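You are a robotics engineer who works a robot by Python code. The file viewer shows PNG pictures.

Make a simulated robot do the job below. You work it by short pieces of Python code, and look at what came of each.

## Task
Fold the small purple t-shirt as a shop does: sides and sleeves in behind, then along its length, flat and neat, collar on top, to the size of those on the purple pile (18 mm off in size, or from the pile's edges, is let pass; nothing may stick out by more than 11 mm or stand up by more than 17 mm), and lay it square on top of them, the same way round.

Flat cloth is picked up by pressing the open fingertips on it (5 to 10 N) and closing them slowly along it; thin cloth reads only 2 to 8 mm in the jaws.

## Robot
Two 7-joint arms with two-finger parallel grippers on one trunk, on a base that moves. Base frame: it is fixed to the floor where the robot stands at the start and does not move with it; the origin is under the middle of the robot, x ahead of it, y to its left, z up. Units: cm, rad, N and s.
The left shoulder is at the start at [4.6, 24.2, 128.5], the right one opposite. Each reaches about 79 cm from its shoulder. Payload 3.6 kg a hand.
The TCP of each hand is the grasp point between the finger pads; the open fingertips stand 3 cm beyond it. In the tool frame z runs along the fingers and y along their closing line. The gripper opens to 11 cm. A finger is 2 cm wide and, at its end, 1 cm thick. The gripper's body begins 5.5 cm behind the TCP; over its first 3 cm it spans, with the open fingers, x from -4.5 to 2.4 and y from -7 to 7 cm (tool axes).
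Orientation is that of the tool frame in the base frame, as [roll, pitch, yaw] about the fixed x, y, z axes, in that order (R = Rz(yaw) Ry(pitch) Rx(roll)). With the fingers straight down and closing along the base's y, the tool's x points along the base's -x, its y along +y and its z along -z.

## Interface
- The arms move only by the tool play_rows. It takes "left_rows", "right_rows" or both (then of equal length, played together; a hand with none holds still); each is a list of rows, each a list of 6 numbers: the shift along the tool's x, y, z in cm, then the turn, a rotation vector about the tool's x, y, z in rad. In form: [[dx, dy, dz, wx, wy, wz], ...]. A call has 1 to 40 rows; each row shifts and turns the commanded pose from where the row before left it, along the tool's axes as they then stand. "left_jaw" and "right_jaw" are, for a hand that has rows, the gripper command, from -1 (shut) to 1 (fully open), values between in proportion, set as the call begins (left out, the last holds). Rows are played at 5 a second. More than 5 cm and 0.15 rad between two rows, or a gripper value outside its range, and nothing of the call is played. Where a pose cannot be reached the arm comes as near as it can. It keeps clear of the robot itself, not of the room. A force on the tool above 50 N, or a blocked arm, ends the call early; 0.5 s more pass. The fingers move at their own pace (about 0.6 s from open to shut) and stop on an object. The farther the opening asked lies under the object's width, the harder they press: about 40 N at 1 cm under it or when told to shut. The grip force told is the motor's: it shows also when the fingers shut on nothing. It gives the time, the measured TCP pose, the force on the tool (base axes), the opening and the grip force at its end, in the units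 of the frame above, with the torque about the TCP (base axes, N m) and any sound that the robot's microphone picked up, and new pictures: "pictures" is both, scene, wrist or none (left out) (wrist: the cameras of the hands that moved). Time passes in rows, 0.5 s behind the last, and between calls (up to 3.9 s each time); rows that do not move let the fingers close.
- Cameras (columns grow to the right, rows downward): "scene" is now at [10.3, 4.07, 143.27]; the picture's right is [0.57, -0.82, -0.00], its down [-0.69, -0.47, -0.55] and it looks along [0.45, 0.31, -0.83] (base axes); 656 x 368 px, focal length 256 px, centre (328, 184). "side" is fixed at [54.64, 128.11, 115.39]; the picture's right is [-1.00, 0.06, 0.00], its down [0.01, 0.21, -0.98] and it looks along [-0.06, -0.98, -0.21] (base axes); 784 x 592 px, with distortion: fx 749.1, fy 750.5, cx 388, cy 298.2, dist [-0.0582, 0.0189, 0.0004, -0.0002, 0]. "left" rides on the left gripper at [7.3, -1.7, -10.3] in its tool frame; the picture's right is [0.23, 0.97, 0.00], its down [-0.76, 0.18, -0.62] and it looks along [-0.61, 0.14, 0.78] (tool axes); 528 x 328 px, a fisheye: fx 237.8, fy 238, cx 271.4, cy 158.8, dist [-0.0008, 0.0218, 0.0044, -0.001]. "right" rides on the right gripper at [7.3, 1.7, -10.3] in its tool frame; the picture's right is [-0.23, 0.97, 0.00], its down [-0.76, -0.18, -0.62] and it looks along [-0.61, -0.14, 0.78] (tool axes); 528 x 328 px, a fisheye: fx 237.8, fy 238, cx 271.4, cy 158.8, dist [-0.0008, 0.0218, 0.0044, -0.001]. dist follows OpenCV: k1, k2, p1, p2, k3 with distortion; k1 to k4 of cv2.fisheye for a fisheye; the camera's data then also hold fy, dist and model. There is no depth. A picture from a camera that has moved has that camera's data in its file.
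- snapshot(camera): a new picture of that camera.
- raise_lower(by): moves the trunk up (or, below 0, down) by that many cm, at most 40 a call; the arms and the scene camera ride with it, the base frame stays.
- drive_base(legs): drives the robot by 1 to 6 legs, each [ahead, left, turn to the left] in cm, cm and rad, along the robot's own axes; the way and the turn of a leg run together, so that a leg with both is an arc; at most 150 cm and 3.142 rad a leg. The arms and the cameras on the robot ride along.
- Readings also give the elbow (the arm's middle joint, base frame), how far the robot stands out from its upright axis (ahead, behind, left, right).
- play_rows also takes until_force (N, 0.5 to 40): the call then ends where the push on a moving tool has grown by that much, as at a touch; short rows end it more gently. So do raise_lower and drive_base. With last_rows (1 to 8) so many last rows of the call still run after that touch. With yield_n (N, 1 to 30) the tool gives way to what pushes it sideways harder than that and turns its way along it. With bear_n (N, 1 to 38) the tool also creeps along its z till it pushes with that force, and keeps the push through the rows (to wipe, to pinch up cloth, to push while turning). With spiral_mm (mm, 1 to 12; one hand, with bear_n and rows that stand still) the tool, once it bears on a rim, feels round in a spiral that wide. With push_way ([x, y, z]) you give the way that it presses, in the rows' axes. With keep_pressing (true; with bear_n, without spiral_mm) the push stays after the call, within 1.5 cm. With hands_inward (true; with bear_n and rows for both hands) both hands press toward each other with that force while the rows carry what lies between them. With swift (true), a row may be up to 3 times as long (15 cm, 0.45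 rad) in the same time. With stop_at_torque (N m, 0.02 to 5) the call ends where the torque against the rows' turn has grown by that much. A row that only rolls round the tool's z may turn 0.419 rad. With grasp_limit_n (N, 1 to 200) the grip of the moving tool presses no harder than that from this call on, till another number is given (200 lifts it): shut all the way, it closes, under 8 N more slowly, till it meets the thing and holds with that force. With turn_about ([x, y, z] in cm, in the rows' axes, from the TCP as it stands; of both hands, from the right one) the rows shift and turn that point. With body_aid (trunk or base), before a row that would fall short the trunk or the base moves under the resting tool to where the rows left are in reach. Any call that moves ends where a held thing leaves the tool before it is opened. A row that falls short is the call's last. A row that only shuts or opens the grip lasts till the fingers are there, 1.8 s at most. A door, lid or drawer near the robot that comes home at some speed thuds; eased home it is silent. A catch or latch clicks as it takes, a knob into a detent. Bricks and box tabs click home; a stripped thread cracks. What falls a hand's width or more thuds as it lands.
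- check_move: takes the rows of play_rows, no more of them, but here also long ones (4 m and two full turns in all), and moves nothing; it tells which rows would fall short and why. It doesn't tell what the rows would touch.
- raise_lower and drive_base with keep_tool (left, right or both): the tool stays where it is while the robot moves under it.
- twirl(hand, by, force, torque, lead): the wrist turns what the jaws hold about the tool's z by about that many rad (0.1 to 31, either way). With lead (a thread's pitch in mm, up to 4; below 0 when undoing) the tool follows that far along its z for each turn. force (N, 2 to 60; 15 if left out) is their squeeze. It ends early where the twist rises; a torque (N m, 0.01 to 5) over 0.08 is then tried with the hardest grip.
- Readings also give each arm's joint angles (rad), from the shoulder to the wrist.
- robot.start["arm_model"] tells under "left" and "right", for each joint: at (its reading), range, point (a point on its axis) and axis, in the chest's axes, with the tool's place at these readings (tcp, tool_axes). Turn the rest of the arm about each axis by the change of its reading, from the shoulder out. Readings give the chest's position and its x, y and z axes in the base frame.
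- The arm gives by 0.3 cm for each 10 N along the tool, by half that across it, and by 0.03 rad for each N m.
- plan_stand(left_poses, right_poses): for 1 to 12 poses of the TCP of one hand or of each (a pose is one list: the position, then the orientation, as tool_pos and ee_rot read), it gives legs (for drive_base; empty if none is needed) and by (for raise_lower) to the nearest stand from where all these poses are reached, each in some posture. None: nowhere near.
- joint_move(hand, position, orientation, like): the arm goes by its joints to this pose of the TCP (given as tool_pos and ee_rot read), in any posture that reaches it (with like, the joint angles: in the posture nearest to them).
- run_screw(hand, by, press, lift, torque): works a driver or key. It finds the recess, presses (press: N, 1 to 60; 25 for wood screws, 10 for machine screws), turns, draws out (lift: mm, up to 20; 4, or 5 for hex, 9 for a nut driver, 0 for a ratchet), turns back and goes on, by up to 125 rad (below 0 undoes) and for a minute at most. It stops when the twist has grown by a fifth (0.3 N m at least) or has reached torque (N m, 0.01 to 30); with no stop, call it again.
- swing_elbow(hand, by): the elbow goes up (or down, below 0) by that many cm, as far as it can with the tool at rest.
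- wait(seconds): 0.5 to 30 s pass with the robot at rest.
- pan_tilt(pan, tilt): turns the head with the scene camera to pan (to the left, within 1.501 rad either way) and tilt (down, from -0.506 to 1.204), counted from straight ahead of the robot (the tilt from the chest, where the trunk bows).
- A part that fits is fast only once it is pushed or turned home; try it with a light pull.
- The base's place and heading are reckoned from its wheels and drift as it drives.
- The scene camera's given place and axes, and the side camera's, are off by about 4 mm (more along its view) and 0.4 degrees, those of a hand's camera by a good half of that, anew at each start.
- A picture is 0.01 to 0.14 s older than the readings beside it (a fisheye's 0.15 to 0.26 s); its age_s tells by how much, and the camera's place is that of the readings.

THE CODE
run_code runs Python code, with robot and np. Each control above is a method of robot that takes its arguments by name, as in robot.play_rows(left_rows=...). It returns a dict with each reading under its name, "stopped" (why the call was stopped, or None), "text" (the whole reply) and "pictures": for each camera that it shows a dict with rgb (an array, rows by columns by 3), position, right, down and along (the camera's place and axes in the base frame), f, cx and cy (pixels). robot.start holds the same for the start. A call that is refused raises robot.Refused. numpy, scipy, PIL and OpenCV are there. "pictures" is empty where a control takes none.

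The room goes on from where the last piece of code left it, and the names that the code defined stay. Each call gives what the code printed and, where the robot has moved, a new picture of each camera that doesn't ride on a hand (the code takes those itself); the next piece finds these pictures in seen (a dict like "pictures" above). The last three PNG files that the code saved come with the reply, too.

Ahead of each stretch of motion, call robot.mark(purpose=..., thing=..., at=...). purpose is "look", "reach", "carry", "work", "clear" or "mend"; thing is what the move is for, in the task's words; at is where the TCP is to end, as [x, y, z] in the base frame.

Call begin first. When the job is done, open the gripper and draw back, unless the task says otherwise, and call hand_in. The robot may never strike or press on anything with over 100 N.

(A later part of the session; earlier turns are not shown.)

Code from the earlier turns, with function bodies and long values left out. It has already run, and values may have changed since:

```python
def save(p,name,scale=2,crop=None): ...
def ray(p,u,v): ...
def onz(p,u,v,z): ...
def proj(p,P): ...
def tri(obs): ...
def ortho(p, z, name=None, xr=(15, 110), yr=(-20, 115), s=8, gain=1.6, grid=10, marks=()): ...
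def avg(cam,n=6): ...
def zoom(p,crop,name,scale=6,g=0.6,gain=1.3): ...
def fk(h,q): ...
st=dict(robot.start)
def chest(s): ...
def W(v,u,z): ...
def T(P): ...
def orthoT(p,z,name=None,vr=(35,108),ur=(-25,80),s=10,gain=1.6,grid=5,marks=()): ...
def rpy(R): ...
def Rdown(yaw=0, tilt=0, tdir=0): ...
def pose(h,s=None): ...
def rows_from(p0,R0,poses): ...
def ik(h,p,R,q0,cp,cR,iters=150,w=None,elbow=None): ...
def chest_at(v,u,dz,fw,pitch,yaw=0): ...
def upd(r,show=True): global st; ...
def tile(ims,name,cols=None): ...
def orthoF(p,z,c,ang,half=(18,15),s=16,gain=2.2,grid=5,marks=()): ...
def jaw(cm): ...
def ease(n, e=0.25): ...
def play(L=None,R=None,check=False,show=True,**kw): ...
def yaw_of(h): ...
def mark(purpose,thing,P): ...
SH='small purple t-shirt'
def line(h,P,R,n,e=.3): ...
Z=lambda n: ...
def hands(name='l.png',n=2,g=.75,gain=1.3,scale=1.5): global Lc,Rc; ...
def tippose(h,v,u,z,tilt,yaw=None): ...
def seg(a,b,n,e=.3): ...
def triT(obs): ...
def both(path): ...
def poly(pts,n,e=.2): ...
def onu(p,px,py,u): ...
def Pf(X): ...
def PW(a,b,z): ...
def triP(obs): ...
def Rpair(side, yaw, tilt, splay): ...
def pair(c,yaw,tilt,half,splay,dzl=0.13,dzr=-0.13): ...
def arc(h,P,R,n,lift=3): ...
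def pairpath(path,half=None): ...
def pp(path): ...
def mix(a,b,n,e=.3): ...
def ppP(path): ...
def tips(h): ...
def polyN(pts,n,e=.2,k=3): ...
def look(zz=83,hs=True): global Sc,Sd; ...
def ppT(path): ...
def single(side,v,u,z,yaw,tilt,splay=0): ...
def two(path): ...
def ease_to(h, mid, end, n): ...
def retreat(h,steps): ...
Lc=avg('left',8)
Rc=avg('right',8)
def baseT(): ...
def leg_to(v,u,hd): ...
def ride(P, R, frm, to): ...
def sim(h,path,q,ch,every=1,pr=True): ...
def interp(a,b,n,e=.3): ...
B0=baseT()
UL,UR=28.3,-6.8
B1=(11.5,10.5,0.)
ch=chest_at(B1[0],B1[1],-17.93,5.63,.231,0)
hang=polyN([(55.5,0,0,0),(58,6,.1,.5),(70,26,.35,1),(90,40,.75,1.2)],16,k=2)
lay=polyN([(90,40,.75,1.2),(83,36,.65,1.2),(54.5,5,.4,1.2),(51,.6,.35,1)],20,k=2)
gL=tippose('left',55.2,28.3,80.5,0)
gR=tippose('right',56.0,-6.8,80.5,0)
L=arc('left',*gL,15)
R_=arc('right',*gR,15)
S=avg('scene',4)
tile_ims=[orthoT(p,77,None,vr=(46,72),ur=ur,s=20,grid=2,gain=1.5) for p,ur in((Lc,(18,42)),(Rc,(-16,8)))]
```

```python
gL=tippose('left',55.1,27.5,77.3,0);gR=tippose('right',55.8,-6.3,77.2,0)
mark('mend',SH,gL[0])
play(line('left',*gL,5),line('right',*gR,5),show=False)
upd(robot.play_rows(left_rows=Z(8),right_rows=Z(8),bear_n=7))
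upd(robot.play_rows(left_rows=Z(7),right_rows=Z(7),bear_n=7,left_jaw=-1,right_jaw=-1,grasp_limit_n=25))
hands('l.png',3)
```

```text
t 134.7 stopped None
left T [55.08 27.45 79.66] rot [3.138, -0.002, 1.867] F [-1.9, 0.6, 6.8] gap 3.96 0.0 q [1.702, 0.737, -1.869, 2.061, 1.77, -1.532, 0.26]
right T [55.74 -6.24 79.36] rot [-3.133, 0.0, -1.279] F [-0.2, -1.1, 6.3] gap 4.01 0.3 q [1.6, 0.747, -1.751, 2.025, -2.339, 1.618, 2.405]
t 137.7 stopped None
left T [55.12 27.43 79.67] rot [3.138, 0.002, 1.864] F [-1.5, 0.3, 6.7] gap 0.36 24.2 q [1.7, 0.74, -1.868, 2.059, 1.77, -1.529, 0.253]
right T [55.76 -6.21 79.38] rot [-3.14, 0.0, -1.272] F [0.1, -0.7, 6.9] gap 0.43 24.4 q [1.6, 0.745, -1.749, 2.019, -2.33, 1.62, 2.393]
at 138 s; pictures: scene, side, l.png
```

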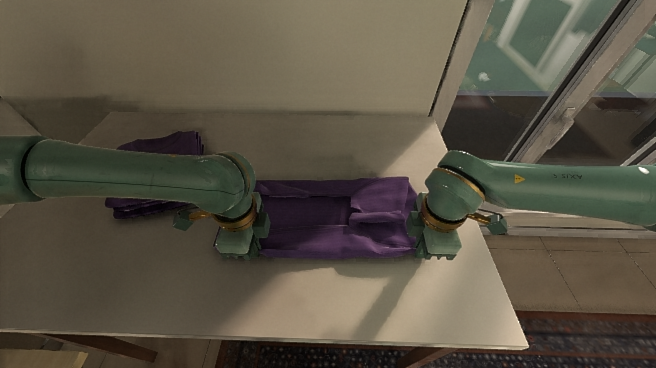

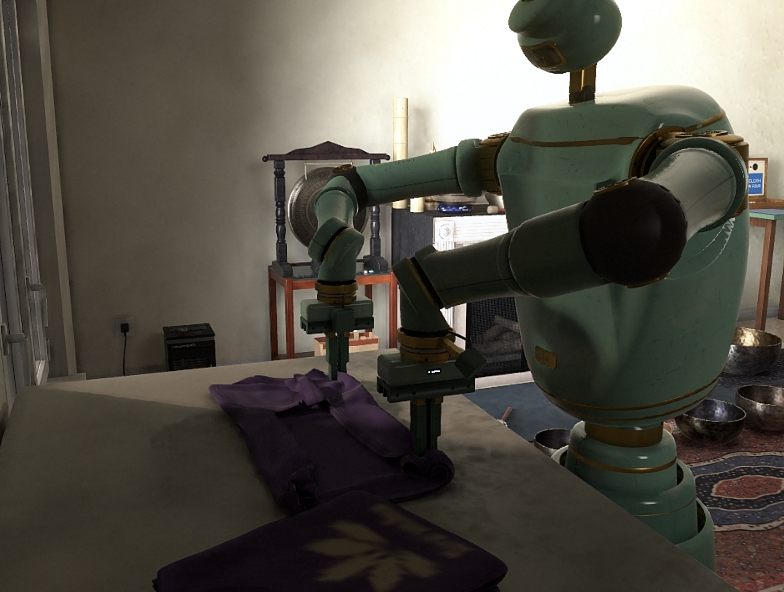

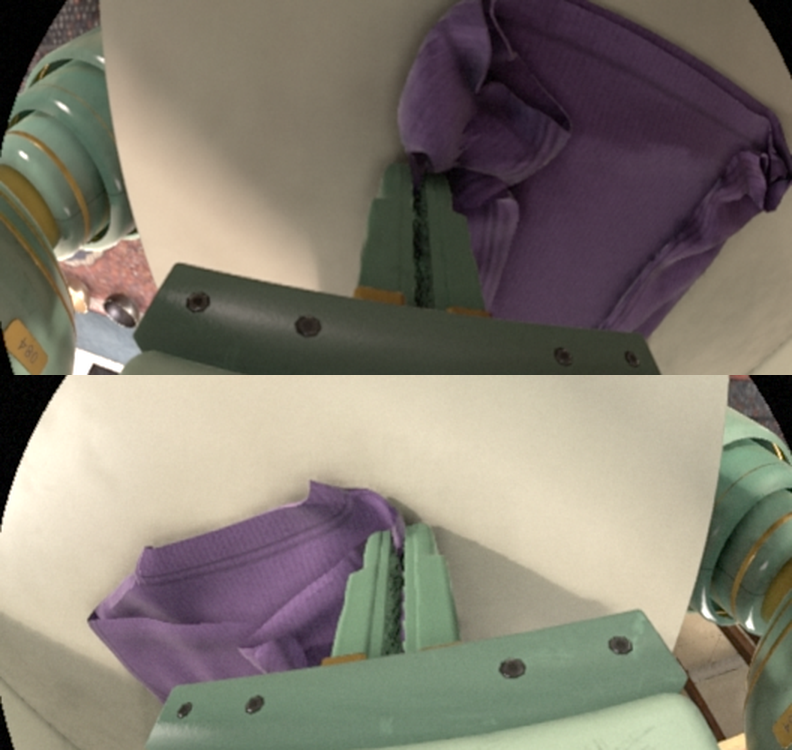

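```python
UL,UR=27.43,-6.21
hang=polyN([(55.5,0.1,0,0),(57,6,.05,.4),(68,26,.3,.8),(78,36,.5,.8),(89,41,.7,.8)],20,k=2)
L,R_=both(hang)
mark('mend',SH,L[-1][0])
c=play(L,R_,check=True)
r=play(L,R_)
hands('l.png',3)
```

```text
check: every row is in reach
t 142.2 stopped None
left T [ 86.97  27.83 119.5 ] rot [2.44, -0.002, 1.864] F [-2.0, 0.8, 2.1] gap 0.36 24.4 q [2.173, 0.241, -1.445, 0.754, 1.803, -1.641, -0.555]
right T [ 87.39  -6.88 119.1 ] rot [-2.443, 0.003, -1.279] F [-2.1, 0.1, -1.9] gap 0.41 23.1 q [2.192, 0.213, -1.524, 0.684, -2.211, 1.578, 1.588]
at 143 s; pictures: scene, side, l.png
```

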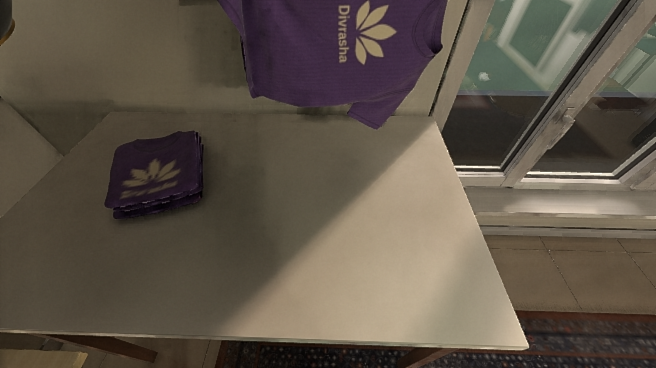

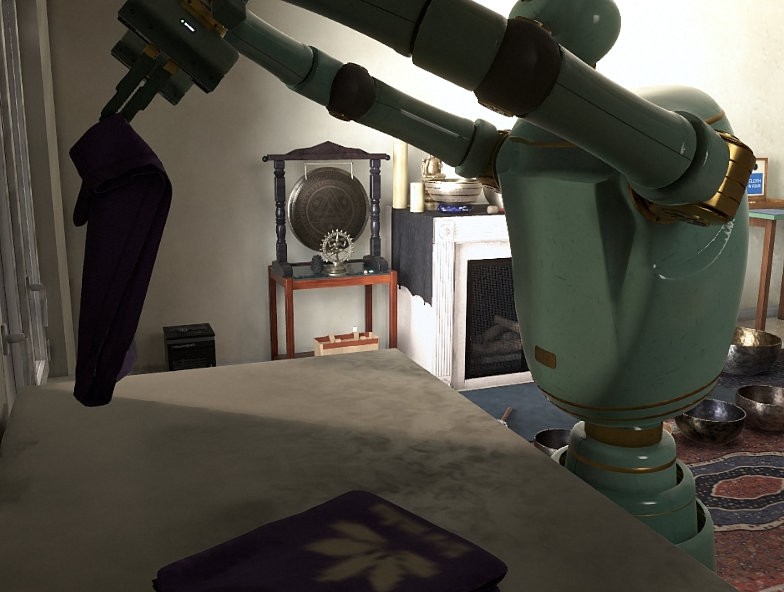

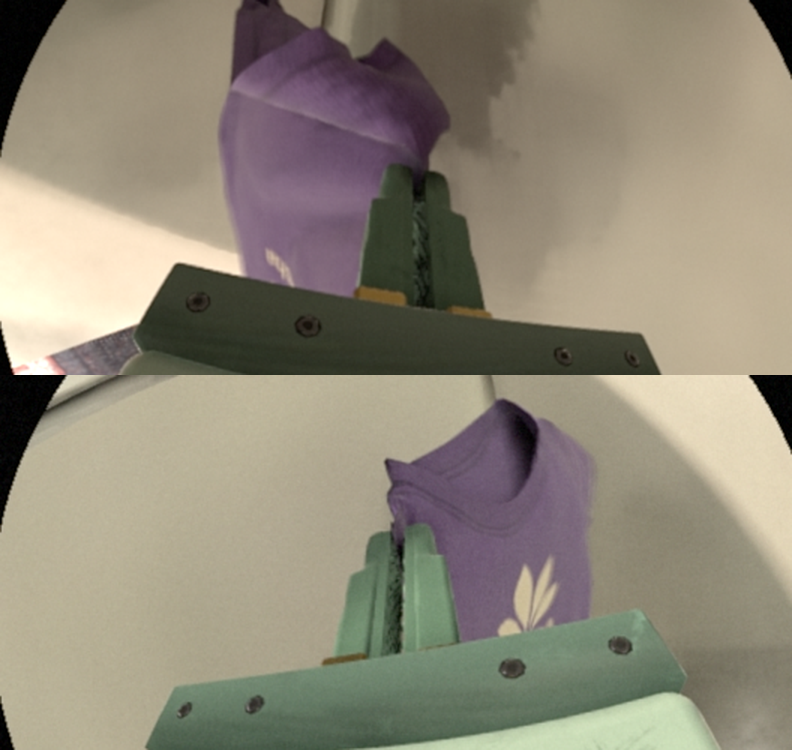

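```python
S=avg('scene',5);D=avg('side',8)
zoom(S,(190,0,470,140),'s.png',4,g=.7,gain=1.4)
zoom(D,(30,60,230,430),'d.png',3,g=.5,gain=1.8)
Lc=avg('left',5);zoom(Lc,(120,0,340,190),'a.png',4,g=.75,gain=1.3)
```

```text
at 145 s; pictures: s.png, d.png, a.png
```

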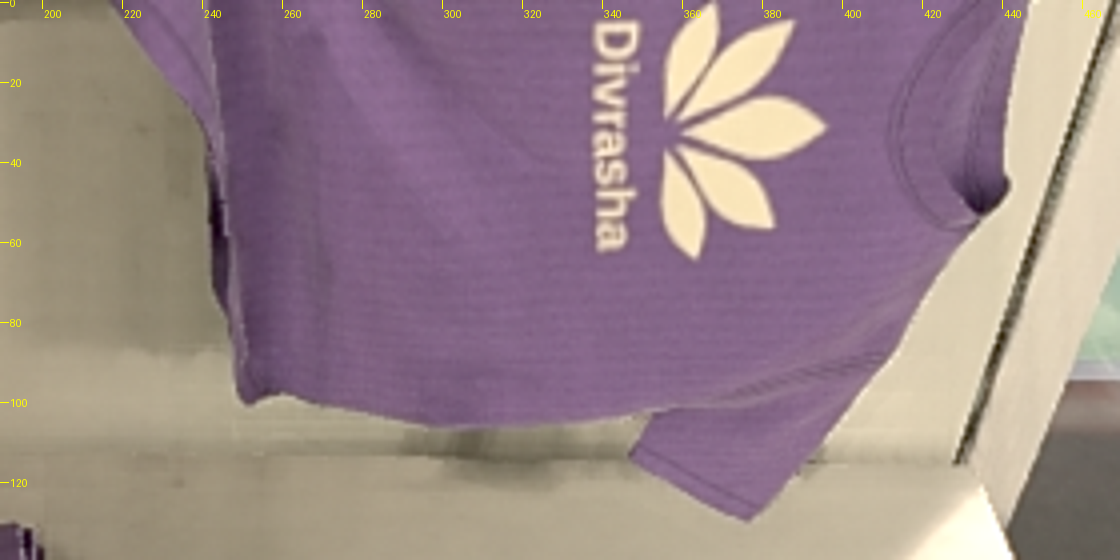

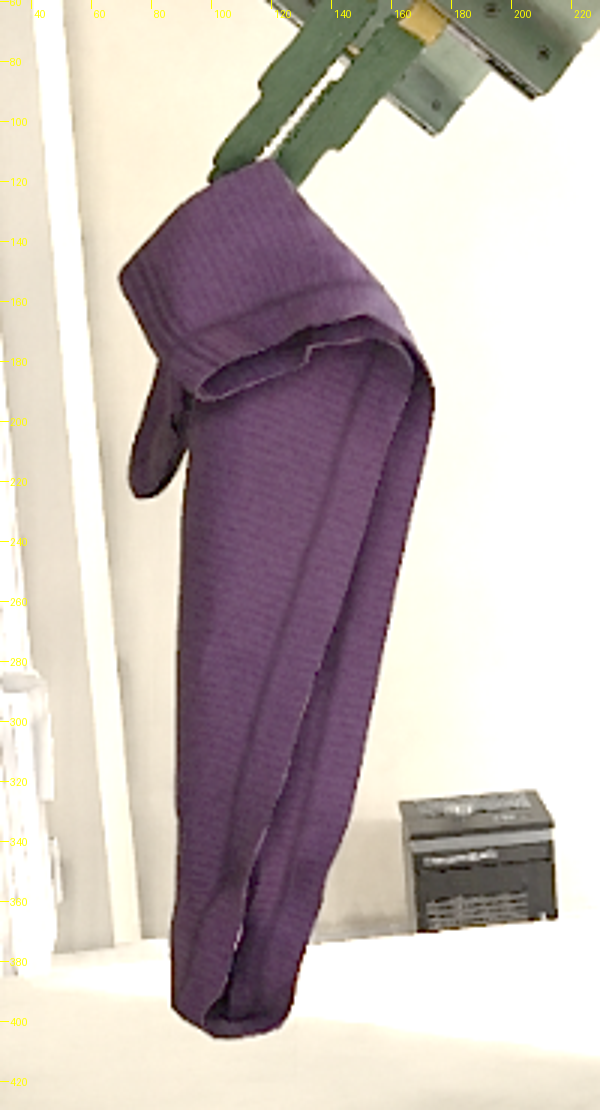

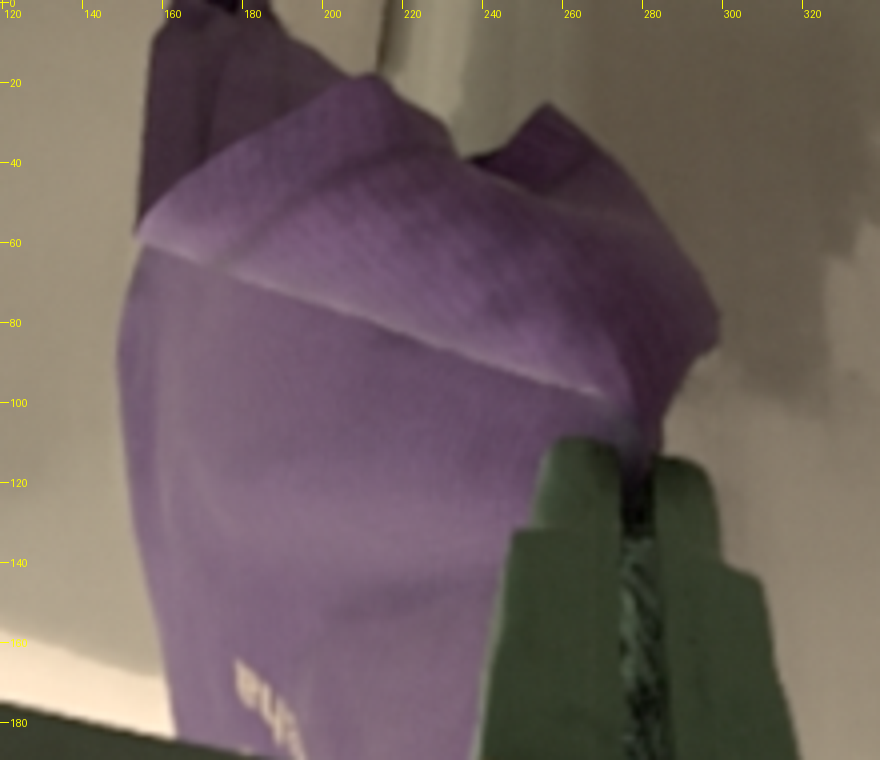

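```python
lay=polyN([(89,41,.7,.8),(86.5,37,.68,.8),(70,21,.55,.8),(54.5,5.5,.42,.8),(50.8,1.6,.36,.7),(50.3,.5,.35,.6)],22,e=.15,k=2)
L,R_=both(lay)
c=play(L,R_,check=True)
print(np.round(lay,1)[:5])
```

```text
check: every row is in reach
[[88.5 40.3  0.7  0.8]
 [87.6 38.8  0.7  0.8]
 [86.2 36.7  0.7  0.8]
 [84.1 34.7  0.7  0.8]
 [82.  32.7  0.6  0.8]]
at 145 s; pictures: scene, side
```

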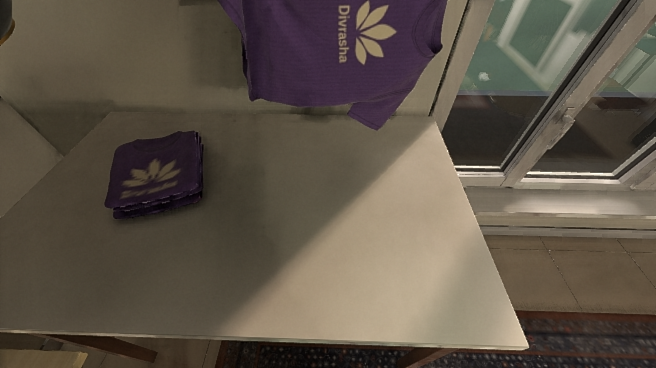

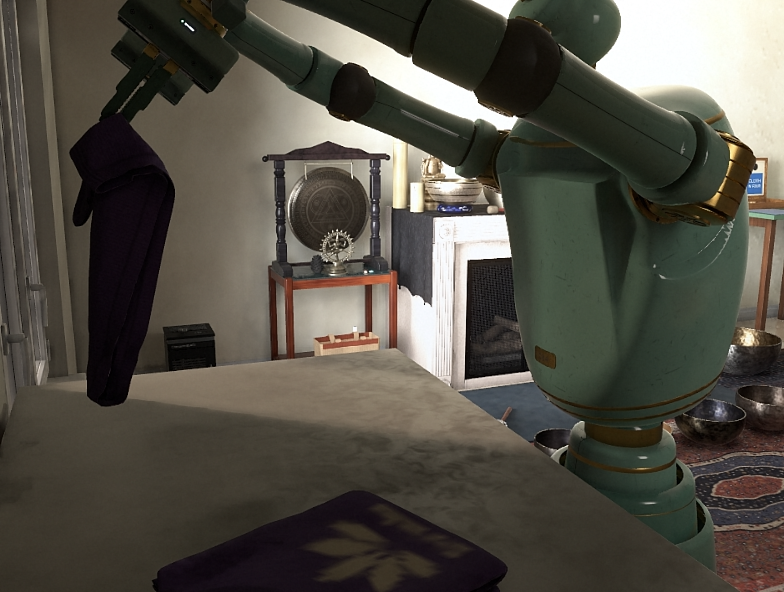

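```python
def onv(p,x,y,v):
    o,d=ray(p,x,y);o=T(o);d=T(d);return (o+d*(v-o[0])/d[0]).round(1)
S=seen['scene'];D=seen['side']
print(onv(S,377,129,88.5),onv(S,347,113,88.5),onv(S,252,100,88.5),onv(S,300,106,88.5))
print(triT([(S,252,100),(D,105,404)]))
print(proj(avg('side',1),[W(89,0,117),W(89,2,99),W(89,2,102)]))
```

```text
[88.5  0.5 83.7] [88.5  8.8 88.5] [88.5 32.8 91.6] [88.5 20.8 90.2]
(array([91.16, 33.71, 90.15]), [0.17, 0.17])
[[107.66972356 125.31279197]
 [117.47522014 262.61826982]
 [115.8290007  240.34843123]]
at 145 s; pictures: none, as the robot has not moved
```

```python
lay=polyN([(89,41,.7,.8),(87.3,35.3,.68,.8),(70,19.8,.55,.8),(54.5,5.0,.42,.8),(51.2,1.6,.37,.7),(50.6,.6,.36,.6)],22,e=.15,k=2)
L,R_=both(lay)
mark('mend',SH,L[-1][0])
r=play(L,R_)
hands('l.png',3)
S=avg('scene',4);orthoT(S,76.8,'s.png',vr=(40,95),ur=(-20,45),s=14)
```

```text
t 149.6 stopped None
left T [49.37 27.69 80.06] rot [2.782, 0.002, 1.861] F [-1.2, 1.1, 2.2] gap 0.36 23.8 q [1.646, 0.799, -1.997, 2.473, 1.23, -1.7, 0.778]
right T [49.49 -6.41 79.88] rot [-2.788, -0.002, -1.281] F [-1.2, 0.2, -1.0] gap 0.41 23.3 q [1.799, 0.745, -2.157, 2.456, -2.866, 1.566, 3.012]
at 150 s; pictures: scene, side, l.png, s.png
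```

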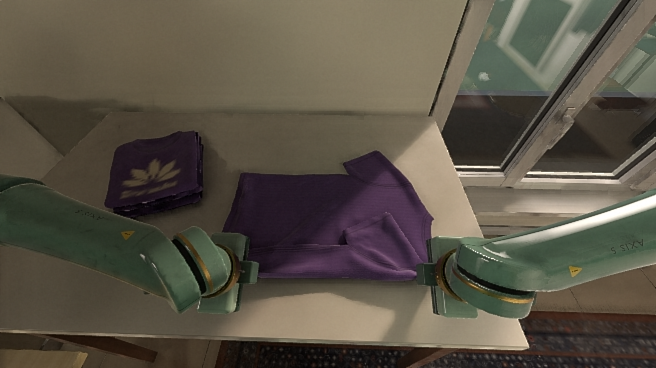

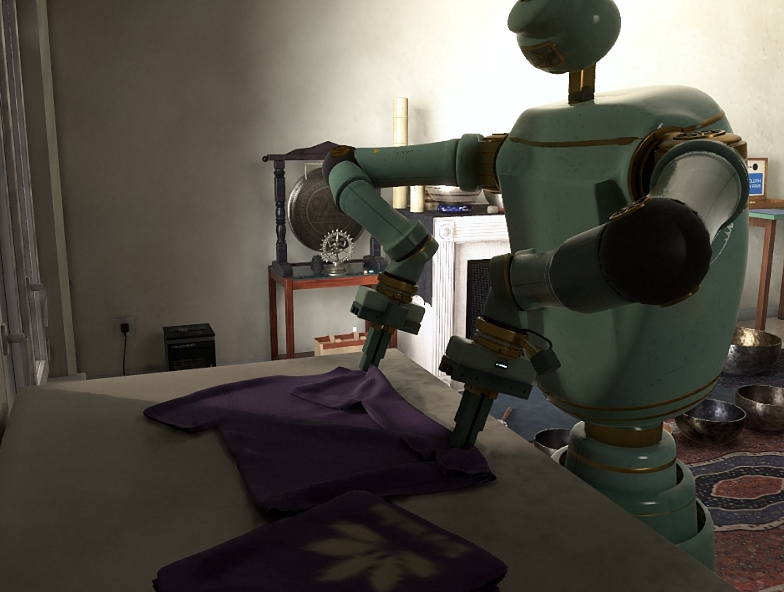

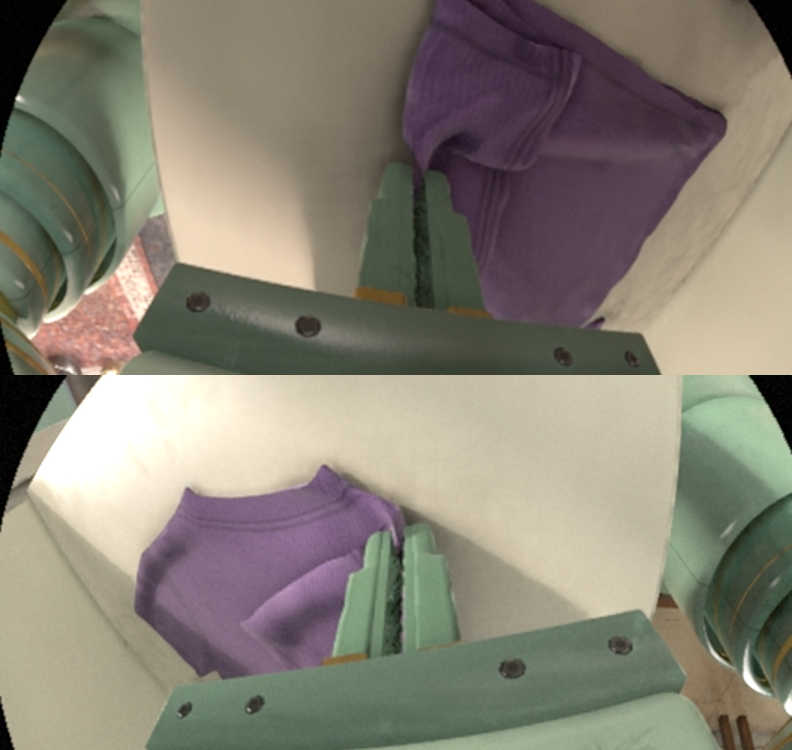

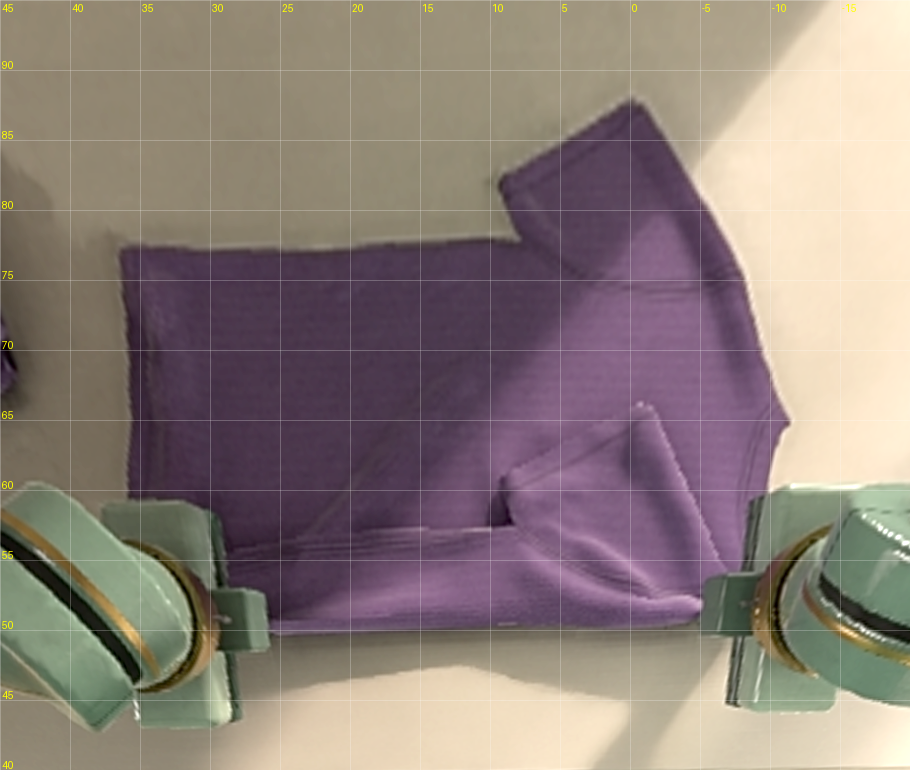

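```python
Lc=avg('left',6);D=avg('side',8)
zoom(Lc,(230,0,420,190),'a.png',5,g=.75,gain=1.4)
zoom(D,(330,380,520,520),'d.png',5,g=.5,gain=1.8)
orthoT(Lc,77,'b.png',vr=(44,80),ur=(20,42),s=24,grid=2)
```

```text
at 150 s; pictures: a.png, d.png, b.png
```

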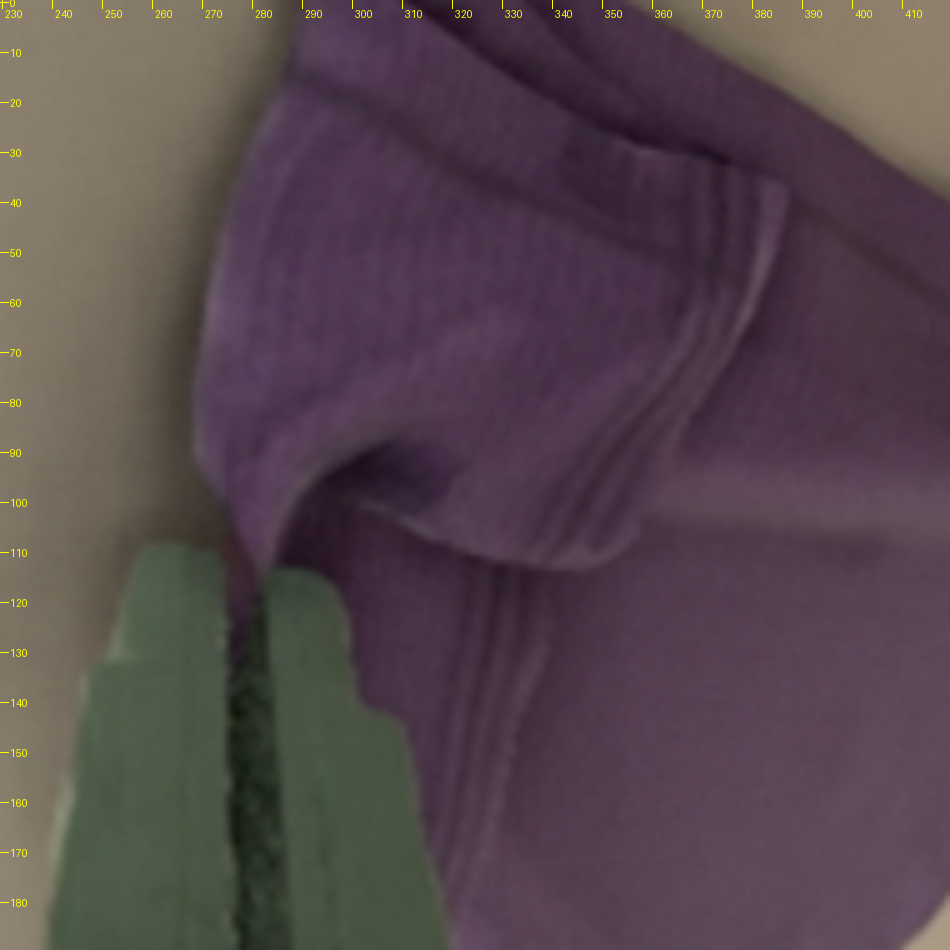

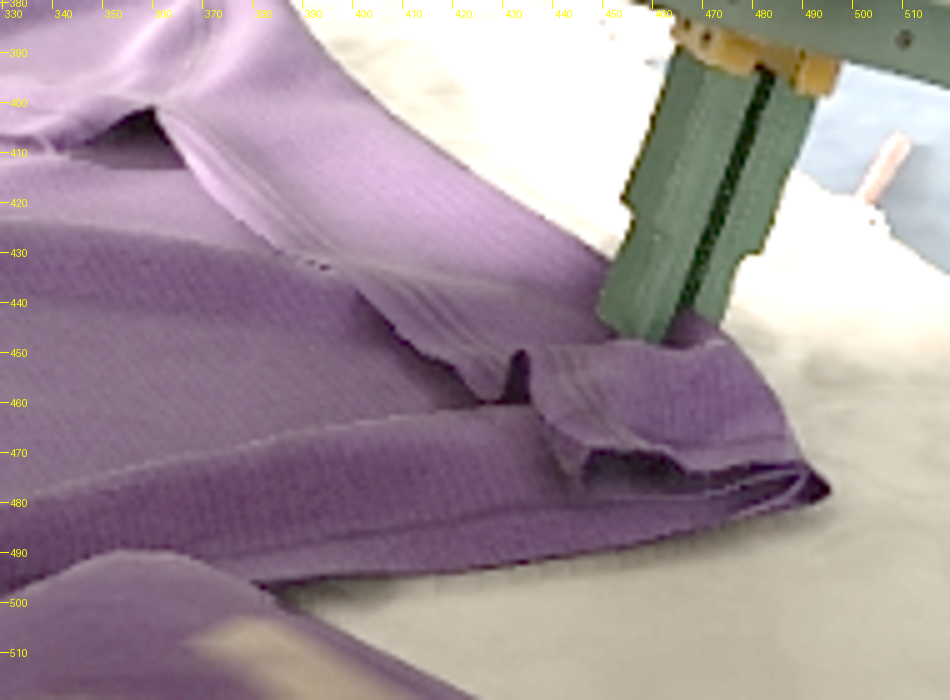

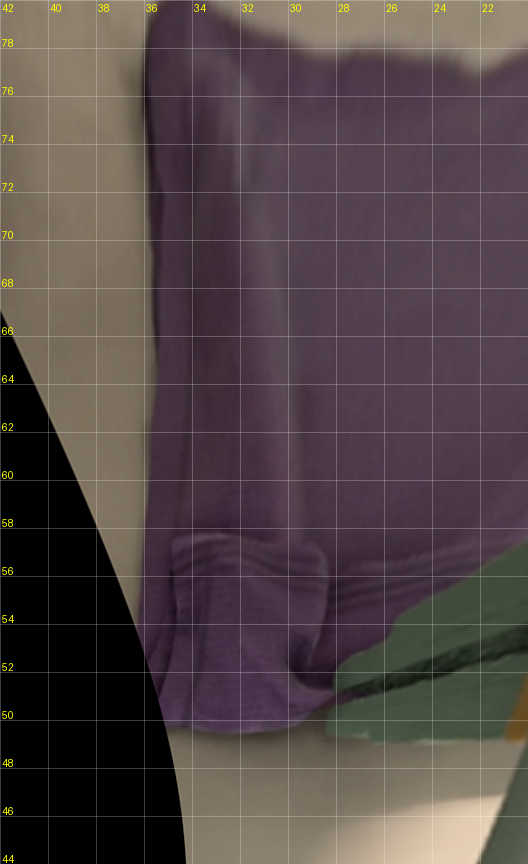

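```python
B2=(19.2,18.0,0.)
ch=chest_at(B2[0],B2[1],-17.93,5.63,.231,0)
q,_=sim('right',interp(tippose('right',58,.3,84,.1),tippose('right',87,.3,76.3,0),8),st['right_joint angles'],ch,3)
rel=[(50.6,.8,.36,.6),(50.6,1.0,.36,.6),(50.55,1.3,.35,.6),(50.4,2.4,.32,.6),(50.4,4.3,.25,.6),(50.6,6.3,.17,.6),(51,7.6,.1,.6)]
L,R_=both(rel)
mark('mend',SH,L[-1][0])
r=play(L,R_,left_jaw=jaw(3),right_jaw=jaw(3))
hands('l.png',3)
S=avg('scene',4);orthoT(S,76.8,'s.png',vr=(40,95),ur=(-20,45),s=14)
```

```text
r 0 [59.  0. 87.] e 0.0 q [ 1.99  0.81 -1.98  2.32 -2.21  1.52  2.65] el [ 53. -27. 113.]
r 3 [72.  0. 83.] e 0.01 q [ 1.89  0.63 -1.97  1.73 -2.01  1.42  2.27] el [ 56. -22. 111.]
r 6 [85.  0. 80.] e 0.01 q [ 1.73  0.25 -1.94  0.81 -1.78  1.47  1.69] el [ 60. -11. 107.]
r 7 [87.  0. 79.] e 0.0 q [ 1.69  0.14 -1.93  0.57 -1.75  1.51  1.53] el [ 60.  -8. 106.]
t 151.6 stopped None
left T [50.59 27.77 87.22] rot [3.046, 0.002, 1.867] F [-0.9, 0.7, 1.2] gap 3.05 0.0 q [1.892, 0.827, -1.857, 2.372, 1.852, -1.642, 0.501]
right T [50.79 -6.51 86.91] rot [-3.04, 0.0, -1.28] F [-1.2, 0.0, -0.9] gap 3.0 0.0 q [1.918, 0.82, -1.895, 2.358, -2.264, 1.602, 2.648]
at 152 s; pictures: scene, side, l.png, s.png
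```

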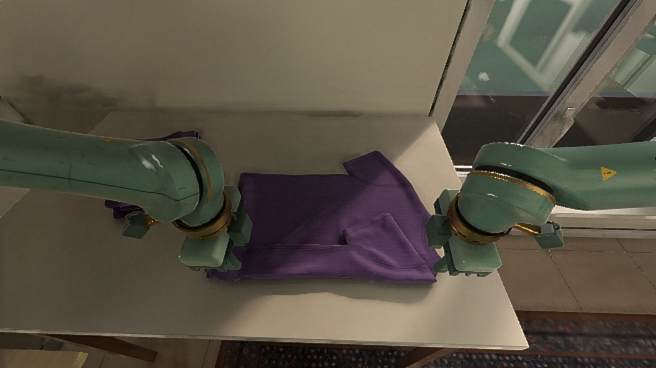

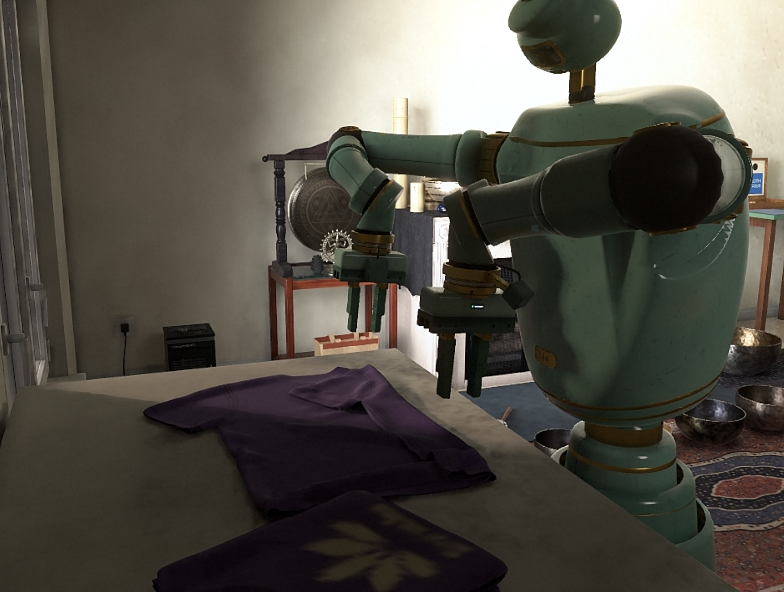

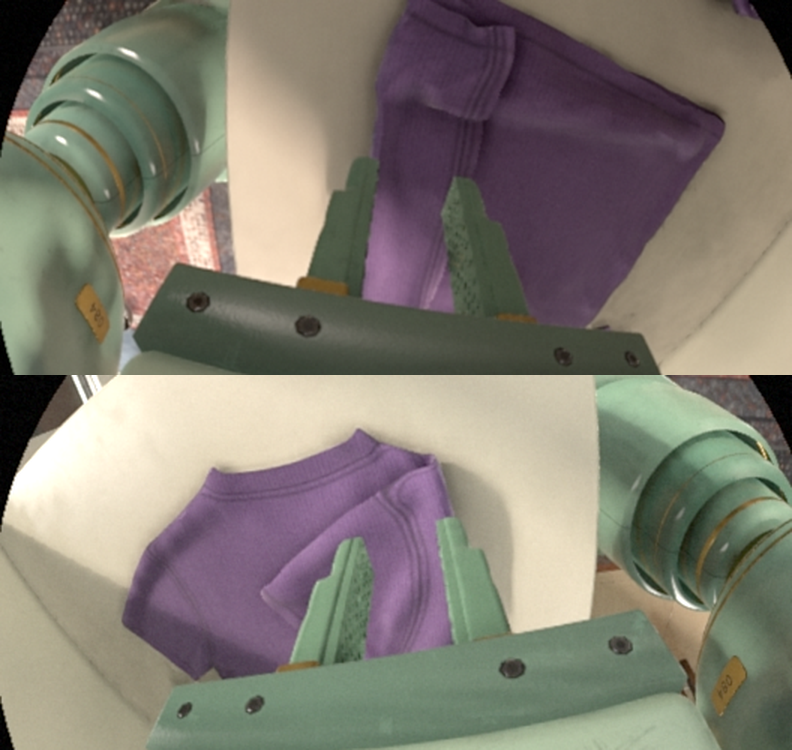

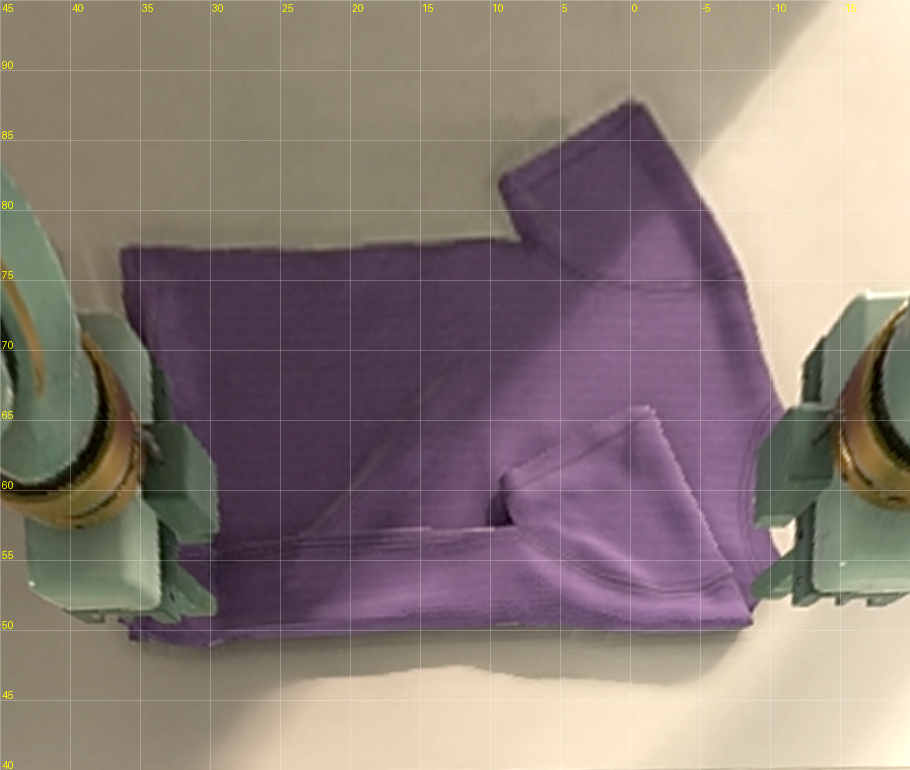

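```python
gL=tippose('left',76.3,34.7,80.0,0);gR=tippose('right',86.5,0.4,79.5,0)
mark('mend',SH,gL[0])
r=upd(robot.drive_base(legs=[leg_to(*B2)]),False);print(baseT(),st['stopped'])
L=arc('left',*gL,12);R_=arc('right',*gR,12)
c=play(L,R_,check=True)
if 'every row' in c['text']:
    r=play(L,R_,left_jaw=jaw(3.8),right_jaw=jaw(3.8))
    hands('l.png',4)
    tile([orthoT(p,76.6,None,vr=vr,ur=ur,s=20,grid=2,gain=1.6) for p,vr,ur in((Lc,(62,92),(20,44)),(Rc,(62,92),(-14,10)))],'o.png',2)
    S=avg('scene',4);orthoT(S,76.8,'s.png',vr=(44,95),ur=(-20,45),s=14)
```

```text
(np.float64(18.580412401485543), np.float64(17.68730264881342), 0.0) None
check: every row is in reach
t 156.2 stopped None
left T [76.38 34.77 82.9 ] rot [3.142, -0.001, 1.866] F [-0.7, 0.5, 1.1] gap 3.74 0.1 q [1.721, 0.538, -1.737, 1.461, 2.009, -1.623, -0.152]
right T [86.53  0.53 82.49] rot [-3.142, 0.002, -1.274] F [-1.2, 0.1, -0.7] gap 3.79 0.0 q [1.726, 0.202, -1.845, 0.686, -1.859, 1.587, 1.569]
at 156 s; pictures: scene, side, l.png, o.png, s.png
```

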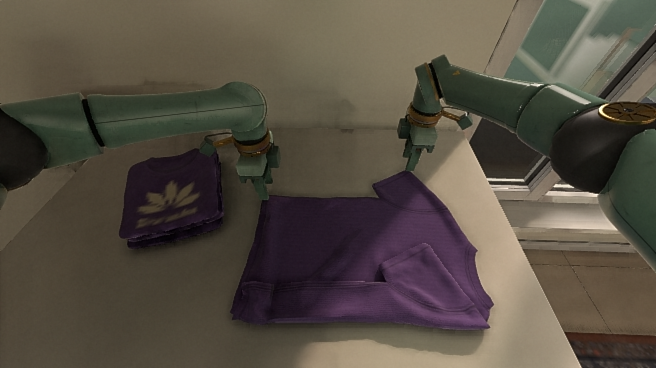

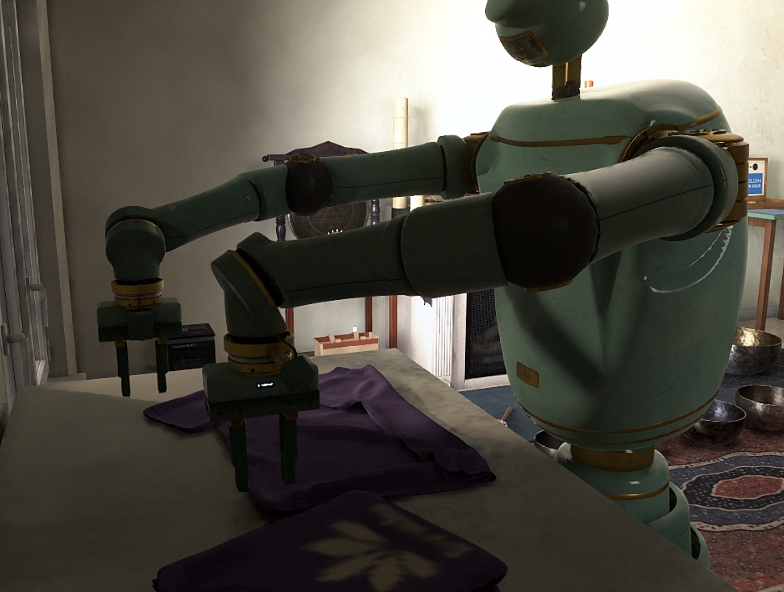

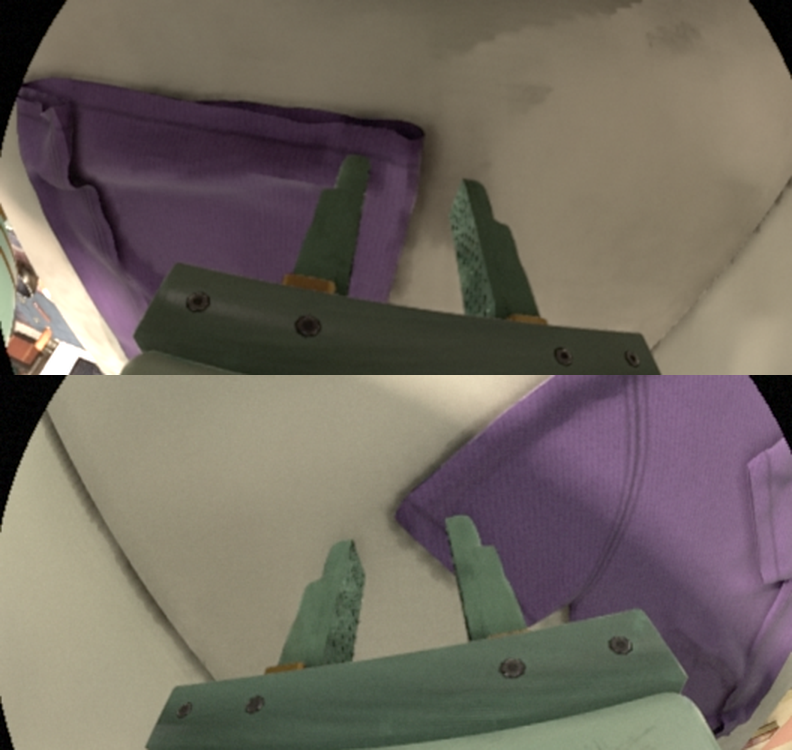

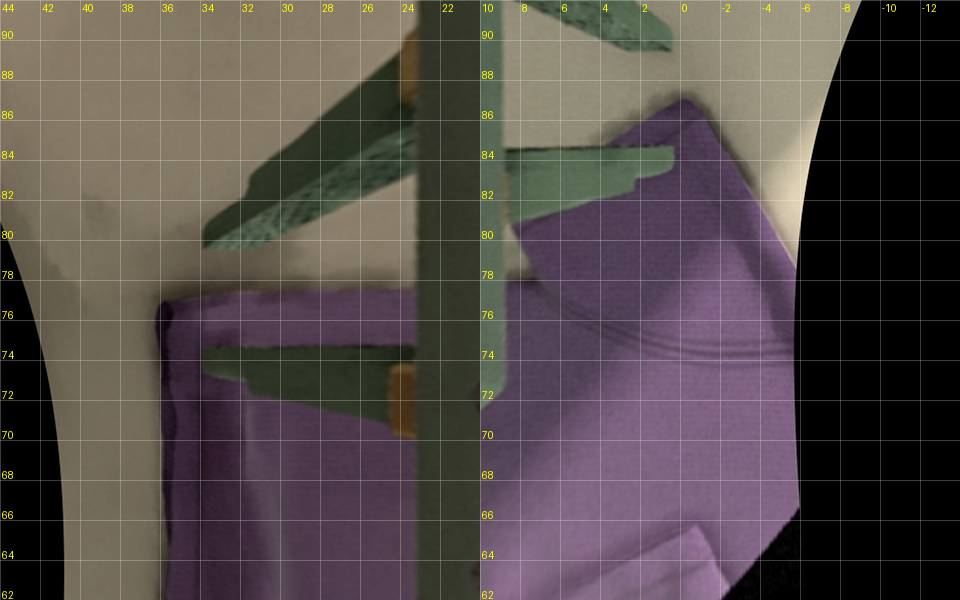

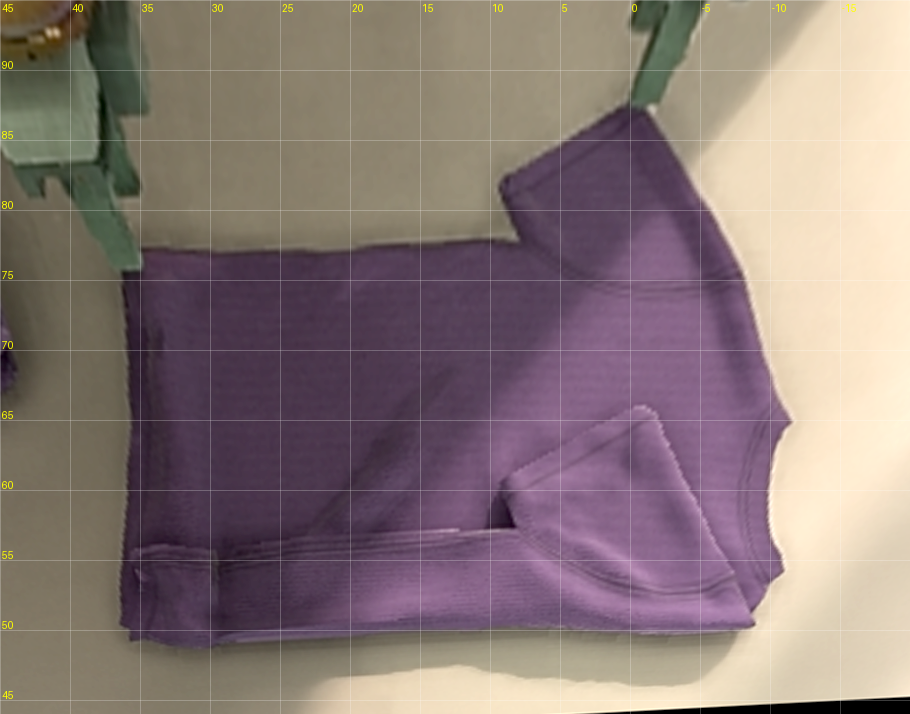

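```python
gL=tippose('left',76.1,34.7,77.1,0);gR=tippose('right',86.2,0.2,76.9,0)
mark('mend',SH,gL[0])
play(line('left',*gL,4),line('right',*gR,4),show=False)
upd(robot.play_rows(left_rows=Z(7),right_rows=Z(7),bear_n=7))
upd(robot.play_rows(left_rows=Z(7),right_rows=Z(7),bear_n=7,left_jaw=-1,right_jaw=-1,grasp_limit_n=25))
hands('l.png',3)
S=avg('scene',4);orthoT(S,76.8,'s.png',vr=(44,95),ur=(-20,45),s=14)
```

```text
t 159.6 stopped None
left T [76.13 34.72 79.52] rot [-3.14, -0.001, 1.866] F [-1.8, 0.3, 6.1] gap 3.77 0.7 q [1.649, 0.522, -1.738, 1.424, 1.937, -1.566, -0.182]
right T [86.19  0.13 79.06] rot [-3.142, 0.004, -1.274] F [0.2, 0.2, 6.8] gap 3.79 0.1 q [1.658, 0.187, -1.838, 0.634, -1.859, 1.527, 1.566]
t 162.4 stopped None
left T [76.09 34.69 79.54] rot [3.138, 0.004, 1.857] F [-0.3, 0.2, 7.1] gap 0.26 24.8 q [1.648, 0.525, -1.735, 1.429, 1.93, -1.562, -0.19]
right T [86.13  0.16 79.06] rot [-3.141, 0.002, -1.283] F [-1.6, 0.1, 7.8] gap 0.24 24.6 q [1.658, 0.187, -1.84, 0.637, -1.859, 1.527, 1.576]
at 162 s; pictures: scene, side, l.png, s.png
```

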